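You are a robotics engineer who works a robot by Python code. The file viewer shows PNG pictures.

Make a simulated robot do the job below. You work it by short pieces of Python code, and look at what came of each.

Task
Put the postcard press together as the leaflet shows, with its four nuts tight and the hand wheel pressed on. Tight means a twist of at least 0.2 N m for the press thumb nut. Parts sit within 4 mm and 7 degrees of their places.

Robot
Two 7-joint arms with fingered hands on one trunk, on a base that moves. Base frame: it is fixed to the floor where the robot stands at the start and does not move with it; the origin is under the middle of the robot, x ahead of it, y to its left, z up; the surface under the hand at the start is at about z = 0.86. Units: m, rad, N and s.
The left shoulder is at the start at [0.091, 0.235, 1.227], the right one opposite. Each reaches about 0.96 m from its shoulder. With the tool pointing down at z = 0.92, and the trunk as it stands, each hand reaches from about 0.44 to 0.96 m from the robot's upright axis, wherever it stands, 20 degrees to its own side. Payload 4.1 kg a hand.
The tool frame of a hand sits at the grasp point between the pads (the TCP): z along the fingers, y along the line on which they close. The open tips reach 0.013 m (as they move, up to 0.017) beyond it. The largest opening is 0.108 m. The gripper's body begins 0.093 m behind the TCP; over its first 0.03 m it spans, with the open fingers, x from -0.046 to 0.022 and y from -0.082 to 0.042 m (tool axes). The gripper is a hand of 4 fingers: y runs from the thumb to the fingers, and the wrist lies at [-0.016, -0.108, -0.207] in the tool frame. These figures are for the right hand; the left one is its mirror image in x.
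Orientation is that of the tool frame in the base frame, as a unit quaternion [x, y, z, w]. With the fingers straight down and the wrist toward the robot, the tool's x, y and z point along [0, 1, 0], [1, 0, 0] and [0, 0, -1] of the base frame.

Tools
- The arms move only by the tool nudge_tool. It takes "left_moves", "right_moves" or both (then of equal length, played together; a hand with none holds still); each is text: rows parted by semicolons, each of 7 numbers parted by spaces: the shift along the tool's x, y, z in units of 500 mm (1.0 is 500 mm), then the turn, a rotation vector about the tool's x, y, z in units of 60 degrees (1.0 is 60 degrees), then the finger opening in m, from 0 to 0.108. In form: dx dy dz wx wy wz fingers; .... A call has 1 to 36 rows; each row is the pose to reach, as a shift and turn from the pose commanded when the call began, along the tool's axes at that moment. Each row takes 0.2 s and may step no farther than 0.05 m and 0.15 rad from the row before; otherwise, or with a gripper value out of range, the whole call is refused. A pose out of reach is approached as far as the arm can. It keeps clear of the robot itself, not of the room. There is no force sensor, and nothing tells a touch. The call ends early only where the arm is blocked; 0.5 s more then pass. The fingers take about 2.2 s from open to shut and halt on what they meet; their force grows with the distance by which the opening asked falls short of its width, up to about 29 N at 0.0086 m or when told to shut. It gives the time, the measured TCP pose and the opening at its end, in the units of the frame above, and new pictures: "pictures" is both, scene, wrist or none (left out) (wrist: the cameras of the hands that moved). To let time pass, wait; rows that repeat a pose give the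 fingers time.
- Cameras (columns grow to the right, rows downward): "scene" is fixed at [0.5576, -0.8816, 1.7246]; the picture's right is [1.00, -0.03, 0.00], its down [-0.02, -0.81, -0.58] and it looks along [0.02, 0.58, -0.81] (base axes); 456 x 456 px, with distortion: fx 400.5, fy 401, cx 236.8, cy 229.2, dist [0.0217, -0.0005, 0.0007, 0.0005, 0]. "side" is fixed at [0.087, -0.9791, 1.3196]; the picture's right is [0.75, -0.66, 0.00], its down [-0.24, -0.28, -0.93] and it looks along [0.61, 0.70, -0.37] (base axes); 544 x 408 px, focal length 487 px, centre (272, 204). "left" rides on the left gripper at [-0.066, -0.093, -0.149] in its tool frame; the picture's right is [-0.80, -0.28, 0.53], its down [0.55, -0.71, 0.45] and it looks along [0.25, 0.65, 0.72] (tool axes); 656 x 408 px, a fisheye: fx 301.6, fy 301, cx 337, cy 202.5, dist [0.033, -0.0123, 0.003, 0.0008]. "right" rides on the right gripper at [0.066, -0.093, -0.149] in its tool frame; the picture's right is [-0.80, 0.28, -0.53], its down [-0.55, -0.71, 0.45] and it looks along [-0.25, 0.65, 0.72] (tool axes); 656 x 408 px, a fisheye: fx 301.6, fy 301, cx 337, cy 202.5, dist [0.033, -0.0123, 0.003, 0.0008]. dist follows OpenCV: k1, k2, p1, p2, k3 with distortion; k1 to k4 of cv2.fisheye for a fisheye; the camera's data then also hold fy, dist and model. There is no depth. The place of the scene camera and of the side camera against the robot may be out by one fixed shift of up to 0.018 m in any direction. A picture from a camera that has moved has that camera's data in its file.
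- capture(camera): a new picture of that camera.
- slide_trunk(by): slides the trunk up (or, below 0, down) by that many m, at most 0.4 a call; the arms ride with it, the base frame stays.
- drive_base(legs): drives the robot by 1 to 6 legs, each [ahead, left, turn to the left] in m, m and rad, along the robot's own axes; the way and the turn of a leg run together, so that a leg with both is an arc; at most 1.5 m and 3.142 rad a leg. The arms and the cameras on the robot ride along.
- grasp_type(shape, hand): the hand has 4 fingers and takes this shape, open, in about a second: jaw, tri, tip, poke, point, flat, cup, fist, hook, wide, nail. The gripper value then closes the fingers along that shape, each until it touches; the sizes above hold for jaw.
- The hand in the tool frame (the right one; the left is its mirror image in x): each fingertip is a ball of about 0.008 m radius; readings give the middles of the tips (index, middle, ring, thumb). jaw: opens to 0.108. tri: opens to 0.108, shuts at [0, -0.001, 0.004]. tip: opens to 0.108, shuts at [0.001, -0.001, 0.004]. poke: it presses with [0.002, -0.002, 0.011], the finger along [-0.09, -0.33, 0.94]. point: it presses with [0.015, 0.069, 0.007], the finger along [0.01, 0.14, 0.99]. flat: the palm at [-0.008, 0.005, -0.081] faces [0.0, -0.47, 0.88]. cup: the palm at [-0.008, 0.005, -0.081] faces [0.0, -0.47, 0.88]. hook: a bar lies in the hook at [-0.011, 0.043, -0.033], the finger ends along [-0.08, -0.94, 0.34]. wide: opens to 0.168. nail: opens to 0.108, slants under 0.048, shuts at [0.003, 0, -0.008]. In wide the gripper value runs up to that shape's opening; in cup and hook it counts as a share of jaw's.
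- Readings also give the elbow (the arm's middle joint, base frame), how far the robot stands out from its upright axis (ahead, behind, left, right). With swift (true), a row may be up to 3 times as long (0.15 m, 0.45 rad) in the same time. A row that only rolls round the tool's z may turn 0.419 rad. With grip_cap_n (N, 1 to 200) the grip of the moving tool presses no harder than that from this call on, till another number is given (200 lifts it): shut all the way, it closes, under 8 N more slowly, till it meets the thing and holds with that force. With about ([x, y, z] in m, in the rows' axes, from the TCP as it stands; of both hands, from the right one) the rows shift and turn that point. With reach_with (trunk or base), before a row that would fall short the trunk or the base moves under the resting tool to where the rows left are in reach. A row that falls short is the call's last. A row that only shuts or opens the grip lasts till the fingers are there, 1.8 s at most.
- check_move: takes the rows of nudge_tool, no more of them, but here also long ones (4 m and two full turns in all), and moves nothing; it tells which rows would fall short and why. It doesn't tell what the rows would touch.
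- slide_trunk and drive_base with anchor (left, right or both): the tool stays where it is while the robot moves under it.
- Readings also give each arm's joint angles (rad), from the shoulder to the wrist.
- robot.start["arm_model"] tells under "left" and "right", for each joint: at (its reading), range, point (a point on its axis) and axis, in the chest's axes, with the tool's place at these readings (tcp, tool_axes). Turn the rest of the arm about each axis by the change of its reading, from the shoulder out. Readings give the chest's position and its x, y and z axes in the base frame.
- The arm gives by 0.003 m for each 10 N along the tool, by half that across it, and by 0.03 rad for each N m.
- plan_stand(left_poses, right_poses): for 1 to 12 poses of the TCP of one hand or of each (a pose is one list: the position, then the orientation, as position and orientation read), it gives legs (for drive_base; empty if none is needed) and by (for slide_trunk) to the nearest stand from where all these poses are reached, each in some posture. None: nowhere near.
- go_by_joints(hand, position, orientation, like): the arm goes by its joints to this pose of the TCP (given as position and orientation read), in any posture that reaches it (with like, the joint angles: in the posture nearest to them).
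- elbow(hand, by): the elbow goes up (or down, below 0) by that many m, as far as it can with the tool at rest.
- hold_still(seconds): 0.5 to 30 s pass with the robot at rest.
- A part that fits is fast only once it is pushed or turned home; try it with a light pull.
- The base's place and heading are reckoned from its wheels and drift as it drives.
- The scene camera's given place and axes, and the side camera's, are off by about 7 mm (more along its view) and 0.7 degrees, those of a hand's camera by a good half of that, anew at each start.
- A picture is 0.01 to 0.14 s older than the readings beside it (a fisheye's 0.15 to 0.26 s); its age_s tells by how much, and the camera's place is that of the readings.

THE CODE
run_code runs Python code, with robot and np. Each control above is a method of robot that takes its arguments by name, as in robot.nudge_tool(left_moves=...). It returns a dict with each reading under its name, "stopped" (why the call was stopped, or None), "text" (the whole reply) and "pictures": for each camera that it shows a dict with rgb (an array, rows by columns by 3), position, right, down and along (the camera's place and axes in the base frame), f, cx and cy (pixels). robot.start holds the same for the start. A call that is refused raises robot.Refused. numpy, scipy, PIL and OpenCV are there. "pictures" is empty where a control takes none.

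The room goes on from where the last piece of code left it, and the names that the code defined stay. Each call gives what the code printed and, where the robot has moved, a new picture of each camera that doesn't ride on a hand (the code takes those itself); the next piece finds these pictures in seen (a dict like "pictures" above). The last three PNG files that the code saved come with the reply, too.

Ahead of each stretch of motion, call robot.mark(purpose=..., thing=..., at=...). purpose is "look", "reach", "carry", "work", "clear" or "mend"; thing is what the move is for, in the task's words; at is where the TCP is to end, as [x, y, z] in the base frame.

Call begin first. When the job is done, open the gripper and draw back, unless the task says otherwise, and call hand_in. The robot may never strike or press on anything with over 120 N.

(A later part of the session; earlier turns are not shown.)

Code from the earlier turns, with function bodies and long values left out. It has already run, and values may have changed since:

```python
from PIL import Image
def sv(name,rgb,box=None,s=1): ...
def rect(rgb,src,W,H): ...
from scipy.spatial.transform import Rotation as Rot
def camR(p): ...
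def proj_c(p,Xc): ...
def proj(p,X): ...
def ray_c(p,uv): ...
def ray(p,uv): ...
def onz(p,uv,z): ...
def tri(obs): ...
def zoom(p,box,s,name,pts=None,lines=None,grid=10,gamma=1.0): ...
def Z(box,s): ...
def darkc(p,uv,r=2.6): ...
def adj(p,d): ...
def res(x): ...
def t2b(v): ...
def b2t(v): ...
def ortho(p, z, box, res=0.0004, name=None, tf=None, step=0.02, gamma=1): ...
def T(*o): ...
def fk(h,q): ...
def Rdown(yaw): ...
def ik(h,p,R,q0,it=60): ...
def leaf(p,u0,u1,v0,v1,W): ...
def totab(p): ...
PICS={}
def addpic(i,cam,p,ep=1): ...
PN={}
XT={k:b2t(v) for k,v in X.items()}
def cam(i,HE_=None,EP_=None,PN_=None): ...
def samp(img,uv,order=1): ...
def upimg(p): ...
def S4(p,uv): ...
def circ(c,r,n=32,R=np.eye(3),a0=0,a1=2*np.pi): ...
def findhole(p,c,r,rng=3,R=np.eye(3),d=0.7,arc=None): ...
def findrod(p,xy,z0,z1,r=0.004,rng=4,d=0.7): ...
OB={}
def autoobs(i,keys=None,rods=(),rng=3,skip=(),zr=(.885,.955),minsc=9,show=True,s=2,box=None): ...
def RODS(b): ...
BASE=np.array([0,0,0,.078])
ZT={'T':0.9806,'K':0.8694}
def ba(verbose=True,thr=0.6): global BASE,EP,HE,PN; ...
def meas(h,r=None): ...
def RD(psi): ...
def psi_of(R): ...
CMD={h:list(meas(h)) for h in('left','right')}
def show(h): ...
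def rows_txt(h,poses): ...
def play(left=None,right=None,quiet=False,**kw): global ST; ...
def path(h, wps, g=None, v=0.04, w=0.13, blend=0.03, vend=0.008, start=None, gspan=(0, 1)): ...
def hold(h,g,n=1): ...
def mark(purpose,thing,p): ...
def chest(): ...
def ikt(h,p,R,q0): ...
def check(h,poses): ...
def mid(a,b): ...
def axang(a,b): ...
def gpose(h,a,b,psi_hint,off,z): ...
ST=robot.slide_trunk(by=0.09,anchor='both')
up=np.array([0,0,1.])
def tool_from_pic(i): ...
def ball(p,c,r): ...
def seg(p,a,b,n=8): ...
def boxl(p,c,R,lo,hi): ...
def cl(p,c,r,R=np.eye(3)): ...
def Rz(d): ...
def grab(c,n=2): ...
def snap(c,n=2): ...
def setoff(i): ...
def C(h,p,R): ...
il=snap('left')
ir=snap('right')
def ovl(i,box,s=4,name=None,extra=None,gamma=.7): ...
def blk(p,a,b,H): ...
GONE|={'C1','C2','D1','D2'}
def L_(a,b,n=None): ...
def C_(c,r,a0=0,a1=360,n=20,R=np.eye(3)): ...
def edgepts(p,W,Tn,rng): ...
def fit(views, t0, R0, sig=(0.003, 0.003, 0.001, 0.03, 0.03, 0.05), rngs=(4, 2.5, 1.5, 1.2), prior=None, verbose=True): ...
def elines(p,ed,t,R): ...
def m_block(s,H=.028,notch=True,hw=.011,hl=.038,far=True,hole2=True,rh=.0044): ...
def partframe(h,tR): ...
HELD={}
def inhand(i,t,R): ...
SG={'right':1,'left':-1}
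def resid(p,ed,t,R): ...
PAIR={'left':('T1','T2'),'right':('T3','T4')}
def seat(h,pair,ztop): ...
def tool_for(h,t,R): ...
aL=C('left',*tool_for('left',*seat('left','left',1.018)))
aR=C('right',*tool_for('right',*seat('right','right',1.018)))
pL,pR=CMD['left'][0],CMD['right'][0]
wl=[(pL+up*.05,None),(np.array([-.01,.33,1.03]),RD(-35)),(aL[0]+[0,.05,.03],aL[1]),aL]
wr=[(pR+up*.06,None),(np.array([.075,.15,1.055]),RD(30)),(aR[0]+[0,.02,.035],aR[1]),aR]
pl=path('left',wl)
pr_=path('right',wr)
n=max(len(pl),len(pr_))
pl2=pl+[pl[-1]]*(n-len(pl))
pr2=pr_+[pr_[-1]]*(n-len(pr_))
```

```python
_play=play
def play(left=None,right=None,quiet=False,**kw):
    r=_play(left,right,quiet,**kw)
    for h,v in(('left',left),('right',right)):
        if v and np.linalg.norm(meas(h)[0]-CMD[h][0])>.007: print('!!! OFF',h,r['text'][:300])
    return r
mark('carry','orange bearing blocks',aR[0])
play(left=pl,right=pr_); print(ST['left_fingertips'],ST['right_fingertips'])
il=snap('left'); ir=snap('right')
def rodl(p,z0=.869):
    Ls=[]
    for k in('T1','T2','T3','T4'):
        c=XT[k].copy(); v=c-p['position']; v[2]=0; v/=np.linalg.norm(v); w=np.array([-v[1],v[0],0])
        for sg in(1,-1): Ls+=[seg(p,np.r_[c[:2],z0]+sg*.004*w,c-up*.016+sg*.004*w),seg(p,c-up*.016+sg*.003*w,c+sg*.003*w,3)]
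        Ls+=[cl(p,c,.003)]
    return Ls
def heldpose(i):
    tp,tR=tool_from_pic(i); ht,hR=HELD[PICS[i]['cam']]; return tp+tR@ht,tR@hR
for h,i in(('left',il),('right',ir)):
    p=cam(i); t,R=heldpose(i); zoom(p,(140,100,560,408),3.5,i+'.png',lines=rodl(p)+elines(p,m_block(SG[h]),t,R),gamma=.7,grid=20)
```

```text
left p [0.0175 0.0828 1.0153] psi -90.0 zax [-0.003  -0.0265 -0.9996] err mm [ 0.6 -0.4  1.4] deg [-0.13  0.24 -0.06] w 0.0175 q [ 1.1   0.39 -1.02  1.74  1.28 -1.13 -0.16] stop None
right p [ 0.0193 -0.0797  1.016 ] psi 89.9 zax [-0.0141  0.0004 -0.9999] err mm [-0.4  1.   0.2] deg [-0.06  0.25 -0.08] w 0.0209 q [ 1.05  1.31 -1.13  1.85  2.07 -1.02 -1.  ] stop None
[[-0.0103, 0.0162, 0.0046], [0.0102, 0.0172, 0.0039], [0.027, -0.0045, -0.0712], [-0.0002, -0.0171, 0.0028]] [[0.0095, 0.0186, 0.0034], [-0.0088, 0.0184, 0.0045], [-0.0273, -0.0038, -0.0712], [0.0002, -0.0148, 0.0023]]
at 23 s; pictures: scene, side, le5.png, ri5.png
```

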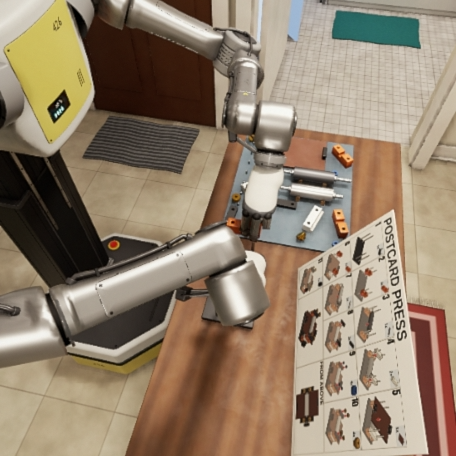

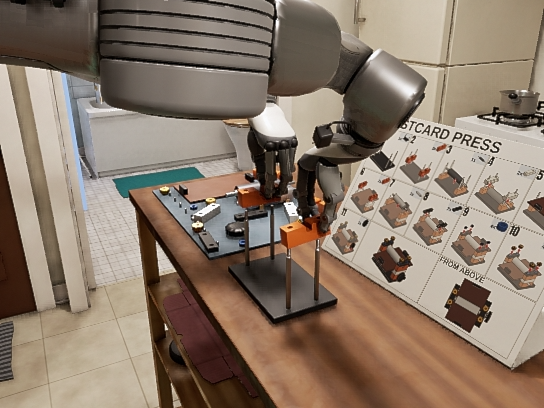

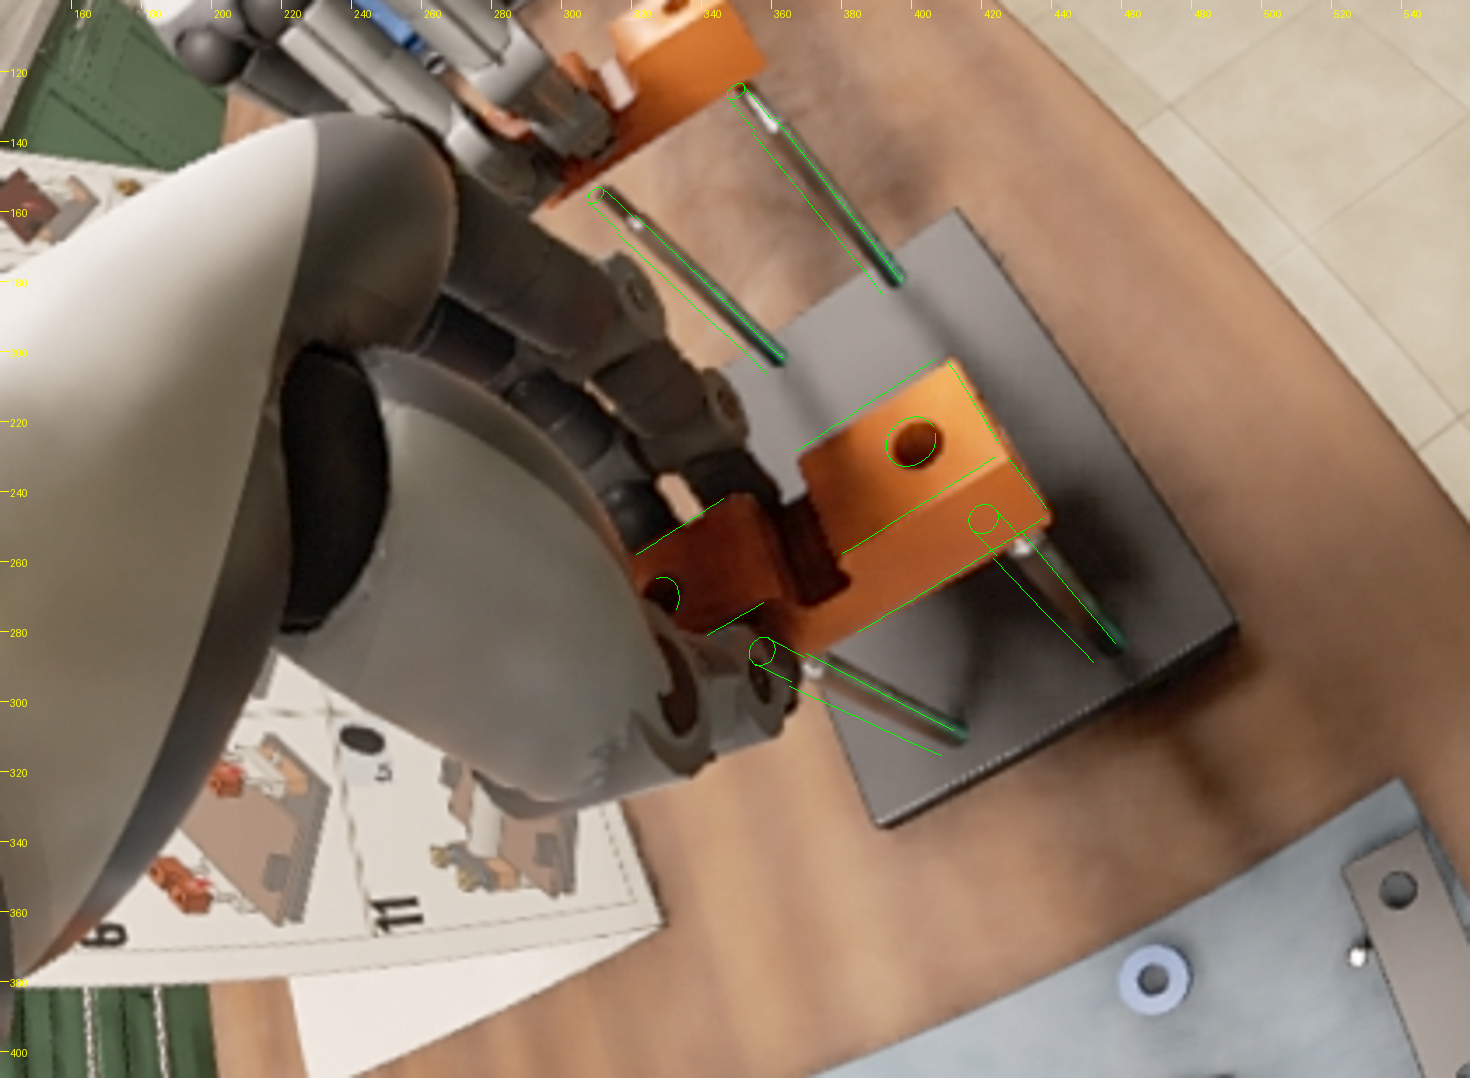

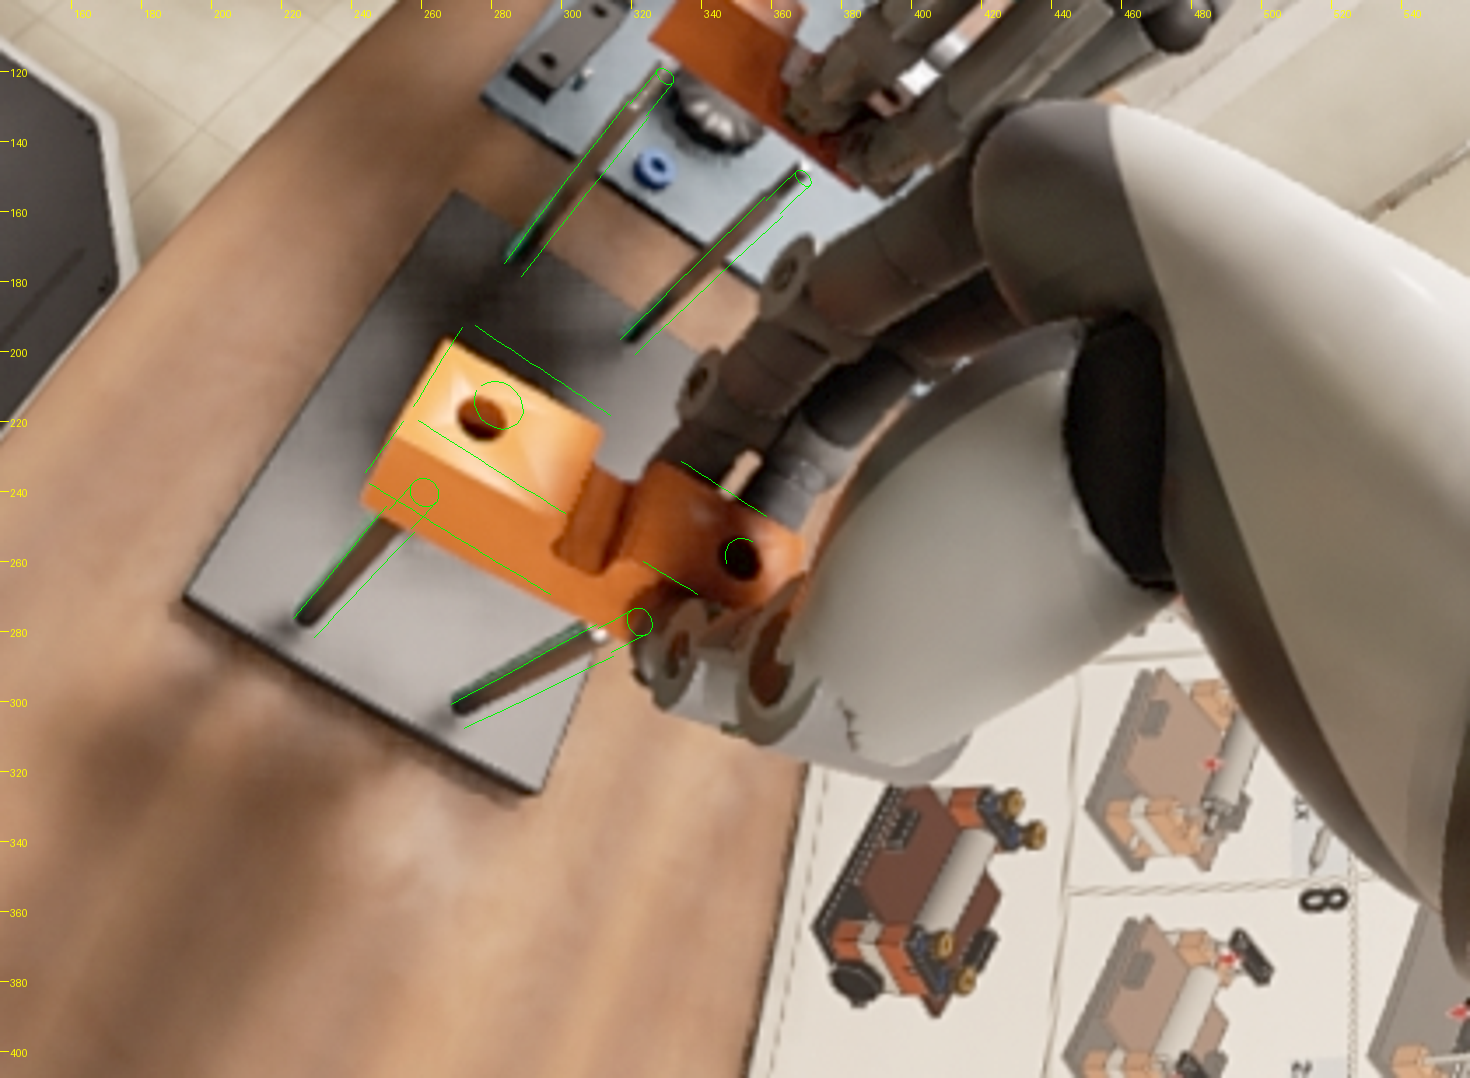

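```python
def rodobs(i,spec,rng=5):
    p=cam(i); out=[]
    for k,(z0,z1) in spec.items():
        zm=(z0+z1)/2
        for j,(a,b) in enumerate(((z0,zm),(zm,z1))):
            uv,sc,bb=findrod(p,XT[k],a,b,.004,rng); OB[i,k+'r%d'%j]=('rod',uv,0.2); out.append('%s(%.1f|%.0f)'%(k,bb,sc))
    print(i,*out)
z5=Z((140,100),3.5)
rodobs(il,{'T1':(.88,.955),'T2':(.88,.955),'T3':(.88,.955),'T4':(.88,.955)}); rodobs(ir,{'T1':(.88,.955),'T2':(.88,.955),'T3':(.88,.95),'T4':(.88,.955)})
for k,xy in(('K1',(1239,622)),('K2',(880,822)),('K3',(957,207))): OB[il,k]=('pt',z5(*xy),.5)
for k,xy in(('K1',(456,189)),('K3',(184,594)),('K4',(541,789))): OB[ir,k]=('pt',z5(*xy),.5)
OB[il,'T3']=('pt',z5(744,87),.7); OB[il,'T4']=('pt',z5(604,189),.7)
autoobs(il,keys=['R4','S22'],rng=5); autoobs(ir,keys=['R4','S22','S21'],rng=4)
ba(); print({k:(v*1000).round(2) for k,v in PN.items() if k in(il,ir)})
print([XT[k] for k in('K1','K2','K3','K4')])
def report(h,t,R,pair,H):
    o=[]
    for k,sx in zip(PAIR[pair],(1,-1)):
        b=t+R@[sx*.026,0,-H]; o.append(((b-XT[k])*1000).round(1))
    print(h,'hole bottoms - tips mm',o,'tilt deg',np.degrees(R[:2,2]).round(2))
FP={}
for h,i in(('left',il),('right',ir)):
    p=cam(i); t,R=heldpose(i); ed=m_block(SG[h])
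    t,R=fit([(p,ed)],t,R,sig=(.003,.003,.003,.06,.06,.05),rngs=(7,5,3,2,1.5,1.2)); inhand(i,t,R); FP[h]=(t,R); report(h,t,R,h,.028); print(resid(p,ed,t,R))
    zoom(p,(180,80,500,340),4.5,i+'.png',lines=rodl(p)+elines(p,ed,t,R),gamma=.7,grid=20)
```

```text
le5 T1(-3.1|8) T1(-3.7|10) T2(-3.2|15) T2(-3.5|15) T3(-2.8|16) T3(-2.8|13) T4(-2.6|22) T4(-2.6|19)
ri5 T1(1.5|13) T1(1.6|15) T2(1.9|20) T2(2.0|20) T3(1.9|21) T3(2.5|17) T4(2.9|23) T4(3.3|22)
le5 R4(3.5,-2.2|17) S22(3.4,-2.8|10)
ri5 R4(0.1,-2.6|16) S22(0.1,-2.5|12) S21(-0.0,-2.2|12)
rms 0.49 EP [-0.0012 -0.0001 -0.    ] BASE [-0.0033  0.002  -0.0127  0.0781] ztip 0.98 sd [0.0003 0.0003 0.0011 0.0001 0.0018]
left [-0.0019 -0.0023  0.0035  0.0052  0.0066  0.0138] sd [0.001  0.0009 0.0013 0.0008 0.0011 0.0009]
right [-0.0057 -0.0016 -0.0033 -0.0047  0.002   0.0031] sd [0.001  0.0009 0.0013 0.0009 0.0008 0.0009]
z [np.float64(0.892), np.float64(0.8851), np.float64(0.876), np.float64(0.8802), np.float64(0.8723)]

{'le5': array([-0.13, -0.03,  0.05,  0.06, -0.65,  0.67]), 'ri5': array([-0.05,  0.19,  0.22, -1.59,  0.09,  0.39])}
[array([-0.0613,  0.0942,  0.8689]), array([0.0559, 0.0917, 0.868 ]), array([-0.0634, -0.0887,  0.8688]), array([ 0.056 , -0.0878,  0.8669])]
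fit t [0.0002 0.081  1.0172] d mm [ 0.3  1.1 -1.1] rot deg [ 0.23 -0.46 -2.14] med 0.21 n 140 sd [0.08 0.27 0.43 0.27 0.55 0.37]
in tool [-17.7   1.2  -2.1] rot [-1.41  0.72 -2.31]
left hole bottoms - tips mm [array([2.7, 1.6, 9. ]), array([2.7, 0.1, 9.4])] tilt deg [-0.39  0.01]
[-0.1, -0.3, 0.05, 0.1, 0.1, 0.6, 0.0, -0.1, 0.35]
fit t [-0.0045 -0.079   1.0167] d mm [-2.  -1.8 -3.3] rot deg [-1.33 -4.88  1.17] med 0.19 n 147 sd [0.09 0.25 0.4  0.26 0.53 0.37]
in tool [23.1  3.2 -0.1] rot [1.26 5.7  0.71]
right hole bottoms - tips mm [array([ 2.3, -4.1,  6.6]), array([ 2.1, -3. , 11. ])] tilt deg [-4.8   1.25]
[-0.1, 0.05, 0.0, 0.35, 0.0, 0.0, -0.35, 0.3, 0.05]
at 23 s; pictures: le5.png, ri5.png
```

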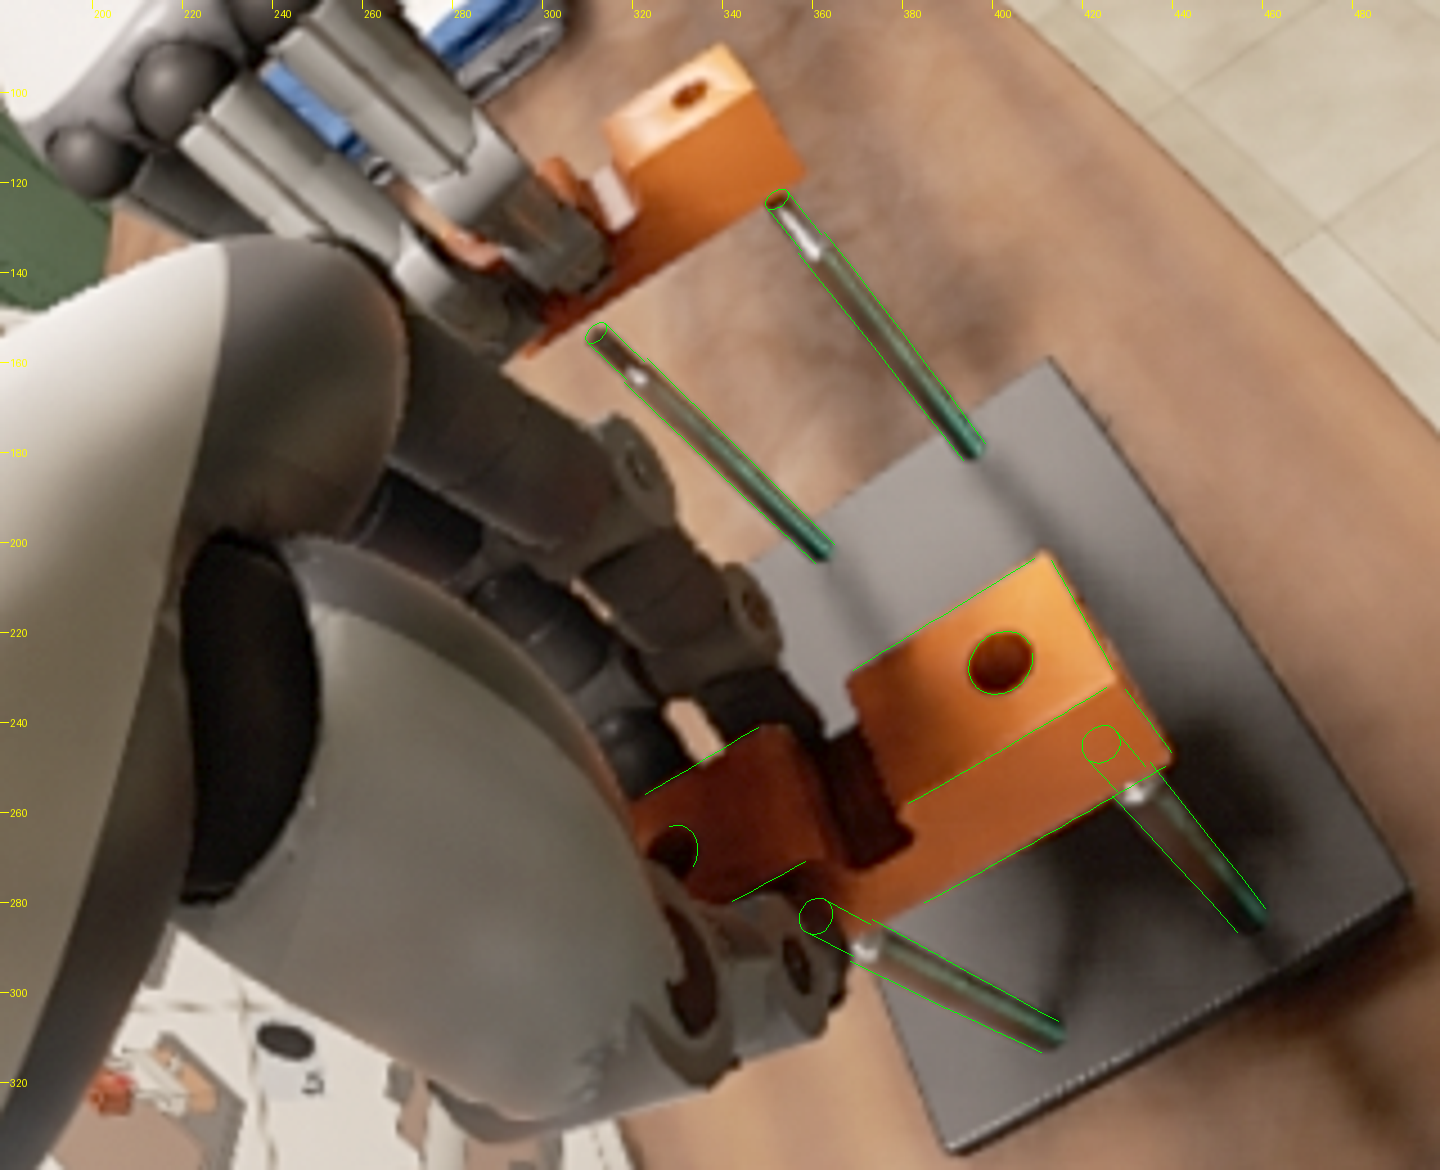

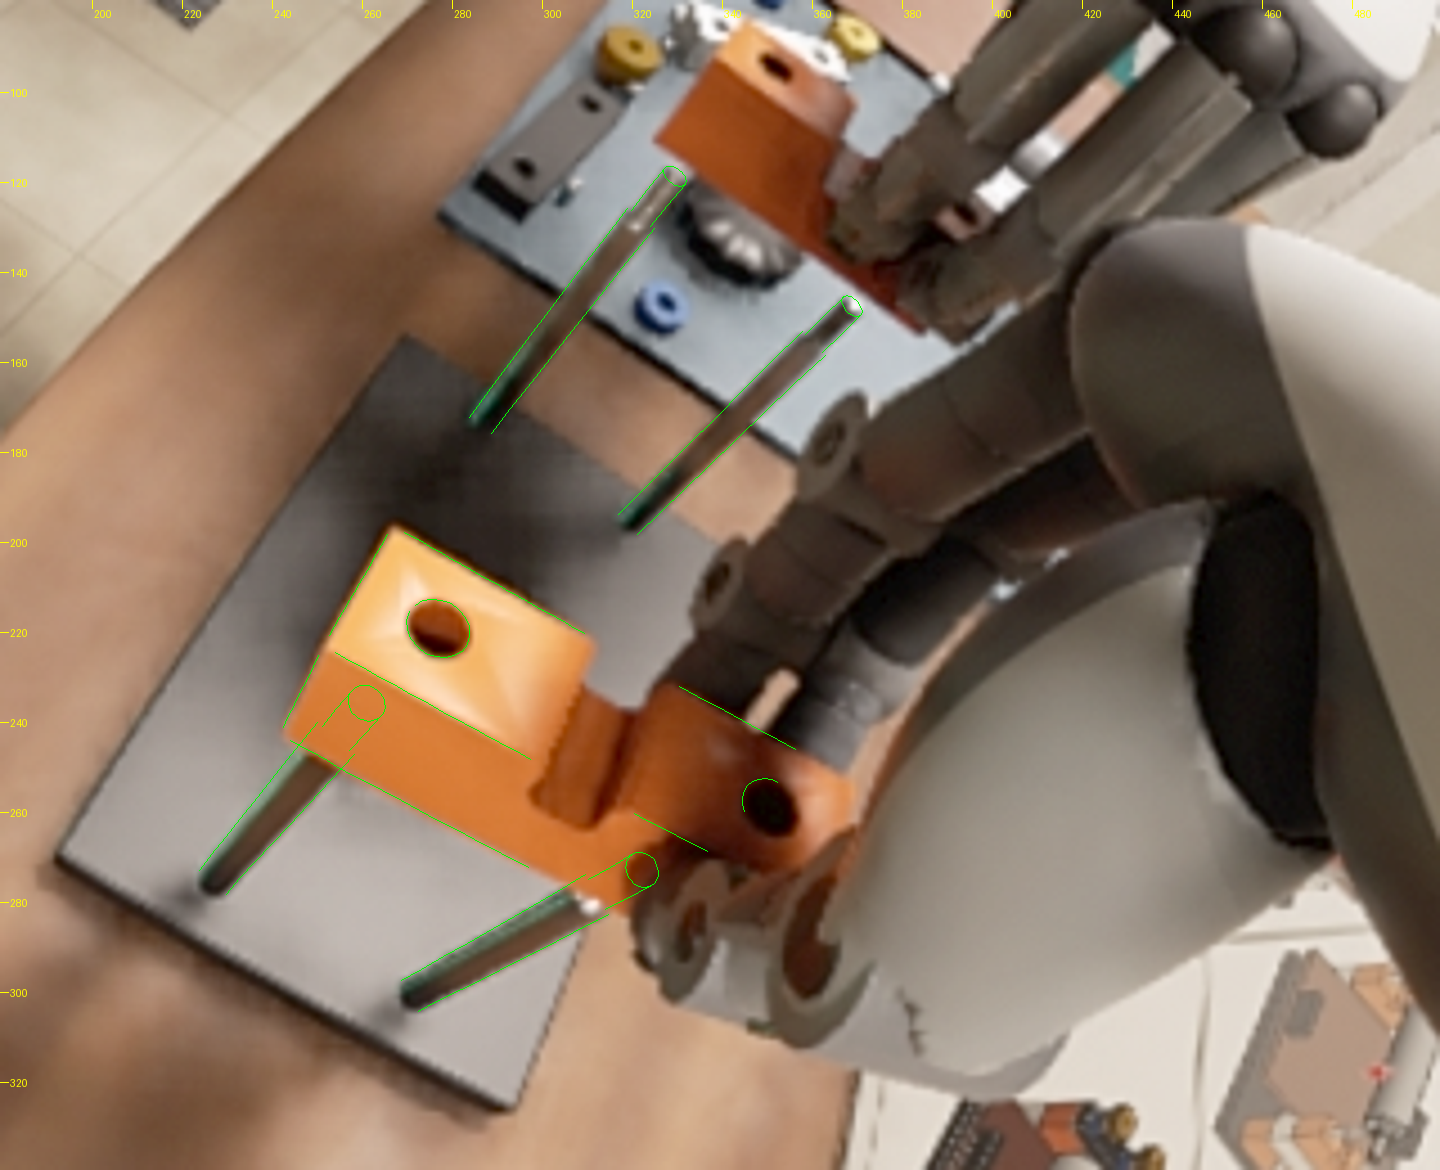

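```python
def m_cross(s,H=.028,notch=True,hw=.011,hl=.038):
    g=.007
    return [L_([hl,-hw+.001,0],[hl,hw-.001,0]),L_([g,hw,0],[hl-.001,hw,0]),L_([g,-hw,0],[hl-.001,-hw,0]),C_([.026,0,0],.0044),L_([-.012,-s*hw,-H],[hl-.001,-s*hw,-H]),L_([hl,-s*hw,-.002],[hl,-s*hw,-H+.002])]
OTH={'left':'right','right':'left'}
def stack(name,ims):
    W=sum(i.width for i in ims); H=max(i.height for i in ims); o=Image.new('RGB',(W,H)); x=0
    for i in ims: o.paste(i,(x,0)); x+=i.width
    o.save(name)
def around(p,c,hw,hh):
    u=proj(p,c)[0].round().astype(int); return (u[0]-hw,u[1]-hh,u[0]+hw,u[1]+hh)
isd=snap('side')
for h,i,j in(('left',il,ir),('right',ir,il)):
    t,R=FP[h]; V=[(cam(i),m_block(SG[h])),(cam(j),m_cross(SG[h]))]
    t,R=fit(V,t,R,sig=(.003,.003,.003,.06,.06,.05),rngs=(2.5,1.5,1.2)); inhand(i,t,R); FP[h]=(t,R); report(h,t,R,h,.028)
    ims=[zoom(p,around(p,t,70,55),4.5,None,lines=rodl(p)+elines(p,ed,t,R),gamma=.7,grid=20) for p,ed in V]
    p=cam(isd); ims.append(zoom(p,around(p,t,35,35),7,None,lines=rodl(p)+boxl(p,t,R,[-.038,-.011,-.028],[.038,.011,0]),gamma=.7,grid=20))
    stack(h+'.png',ims)
```

```text
fit t [0.0001 0.0816 1.0181] d mm [-0.   0.6  0.9] rot deg [-0.26 -0.69  0.57] med 0.26 n 253 sd [0.07 0.1  0.14 0.25 0.29 0.21]
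in tool [-17.8   0.6  -3. ] rot [-1.17  1.42 -1.74]
left hole bottoms - tips mm [array([3. , 1.9, 9.6]), array([ 3. ,  0.9, 10.6])] tilt deg [-1.08  0.26]
fit t [-0.0045 -0.0789  1.0165] d mm [ 0.   0.1 -0.2] rot deg [-0.23 -0.97 -0.72] med 0.3 n 269 sd [0.07 0.09 0.12 0.25 0.27 0.2 ]
in tool [23.1  3.3  0. ] rot [ 1.52  6.66 -0.01]
right hole bottoms - tips mm [array([ 2.8, -3.8,  6. ]), array([ 2.5, -3.4, 11.3])] tilt deg [-5.75  1.55]
at 23 s; pictures: left.png, right.png
```

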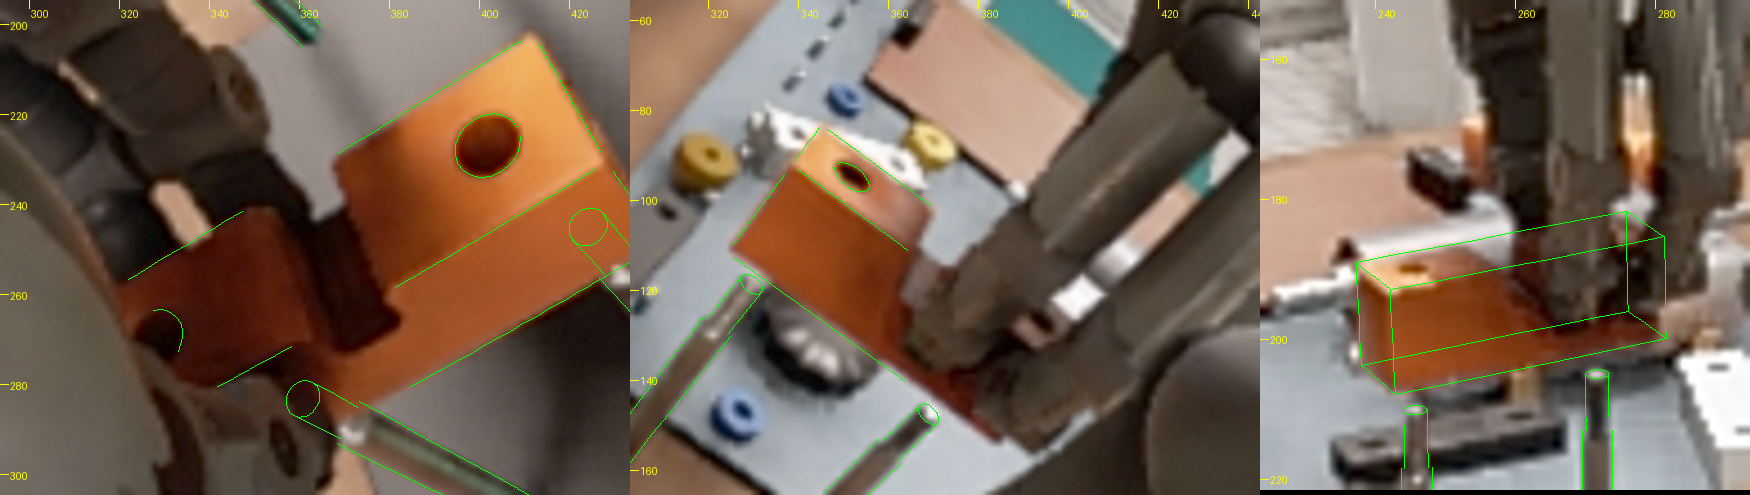

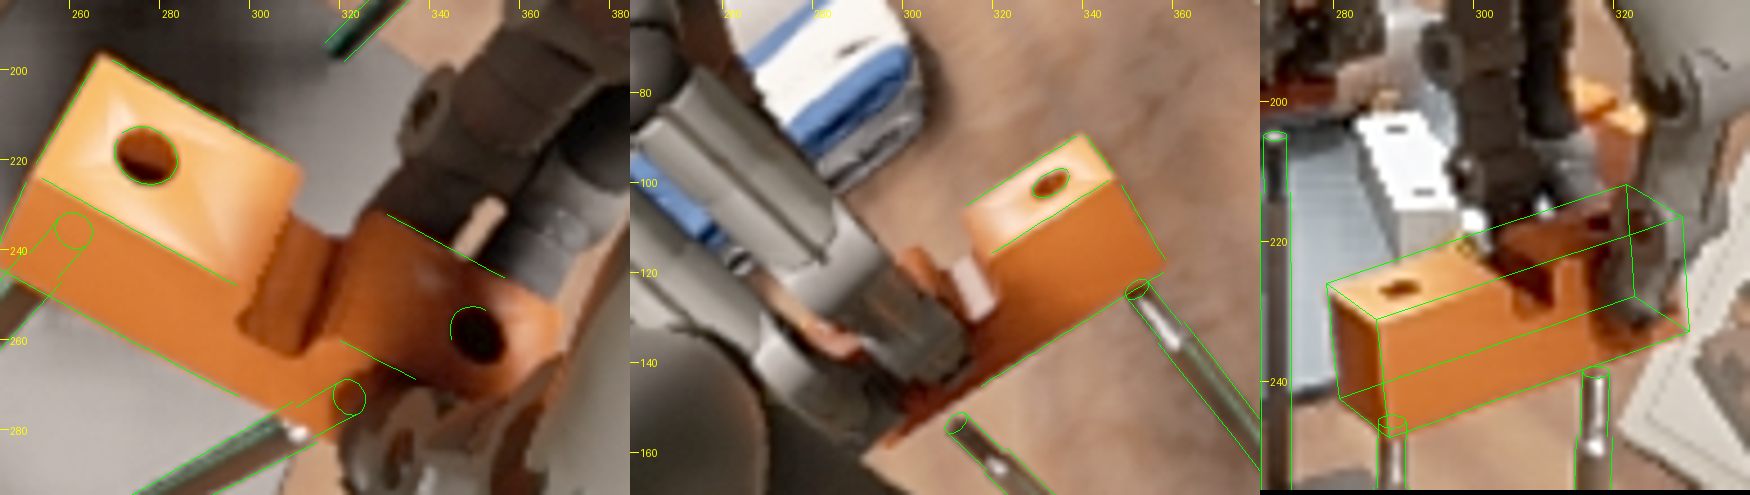

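```python
setoff(il); setoff(ir)
zt=ZT['T']+.028+.003
aL=C('left',*tool_for('left',*seat('left','left',zt))); aR=C('right',*tool_for('right',*seat('right','right',zt)))
play(left=path('left',[aL],v=.01,w=.05)+[(aL[0],aL[1],0)],right=path('right',[aR],v=.01,w=.05)+[(aR[0],aR[1],0)])
def hover_meas(spec_l,spec_r,hands=('left','right'),H=.028,mo=m_block,mc=m_cross,rngs=(3,2,1.5,1.2)):
    global il,ir
    il=snap('left'); ir=snap('right')
    if spec_l: rodobs(il,spec_l,3)
    if spec_r: rodobs(ir,spec_r,3)
    ba(False); print({k:(v*1000).round(2) for k,v in PN.items() if k in(il,ir)},BASE)
    for h in hands:
        i,j=(il,ir) if h=='left' else (ir,il)
        t,R=heldpose(i); V=[(cam(i),mo(SG[h]))]+([(cam(j),mc(SG[h]))] if mc else [])
        t,R=fit(V,t,R,sig=(.003,.003,.003,.06,.06,.05),rngs=rngs); inhand(i,t,R); FP[h]=(t,R); report(h,t,R,h,H); setoff(i)
        stack(h+'.png',[zoom(p,around(p,t,80,65),4.5,None,lines=rodl(p)+elines(p,ed,t,R),gamma=.7,grid=20) for p,ed in V])
sp={k:(.88,.95) for k in('T1','T2','T3','T4')}
hover_meas(sp,sp)
```

```text
le5 true [0.0178 0.0821 1.0149] cmd-true mm [-1.   1.1 -1. ] deg(tool) [ 0.02  0.43 -0.14]
ri5 true [ 0.0186 -0.0824  1.0161] cmd-true mm [ 1.1  1.8 -0.4] deg(tool) [-0.07 -0.34 -0.32]
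left p [0.0144 0.0816 1.0061] psi -89.0 zax [-0.0218 -0.0189 -0.9996] err mm [ 0.  -0.4 -0.4] deg [ 0.06  0.27 -0.15] w 0.0177 q [ 1.09  0.38 -1.03  1.74  1.27 -1.13 -0.13] stop None
right p [ 0.0192 -0.0779  1.0088] psi 89.3 zax [-0.1076  0.0282 -0.9938] err mm [-0.5 -0.1  0.9] deg [-0.08 -0.12 -0.21] w 0.0211 q [ 1.05  1.26 -1.13  1.76  2.13 -1.1  -1.01] stop None
le6 T1(-2.5|6) T1(-2.3|11) T2(-2.1|15) T2(-2.2|15) T3(-1.8|16) T3(-1.7|14) T4(-1.6|21) T4(-1.6|19)
ri6 T1(0.9|14) T1(1.0|16) T2(0.6|21) T2(0.7|20) T3(0.4|20) T3(0.9|15) T4(0.1|24) T4(0.3|22)
{'le6': array([-0.46,  0.43,  0.04, -1.36, -1.5 ,  0.66]), 'ri6': array([ 0.21, -0.13,  0.22,  0.11,  1.14,  0.82])} [-0.0036  0.0019 -0.0122  0.0781]
fit t [-0.004   0.0821  1.01  ] d mm [0.1 0.1 0.3] rot deg [ 0.29 -0.57  0.2 ] med 0.21 n 254 sd [0.07 0.09 0.12 0.23 0.28 0.2 ]
in tool [-17.6   0.6  -3.4] rot [-1.45  1.99 -1.54]
left hole bottoms - tips mm [array([-1. ,  2.1,  1.2]), array([-1. ,  2.3,  1.7])] tilt deg [-0.58 -0.32]
le6 true [0.0135 0.0829 1.0062] cmd-true mm [ 0.8 -0.9  0.3] deg(tool) [-0.01  0.42 -0.12]
fit t [-0.0035 -0.0764  1.01  ] d mm [0.4 0.3 0.5] rot deg [ 0.16  0.55 -1.04] med 0.21 n 266 sd [0.06 0.09 0.11 0.25 0.26 0.2 ]
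in tool [22.7  3.6 -0.5] rot [ 1.31  6.12 -1.05]
right hole bottoms - tips mm [array([1. , 0.3, 1.5]), array([ 1. , -0.7,  1.4])] tilt deg [ 0.06 -0.18]
ri6 true [ 0.019  -0.0803  1.007 ] cmd-true mm [0.7 2.4 0.9] deg(tool) [-0.05  0.15 -0.31]
at 24 s; pictures: scene, side, left.png, right.png
```

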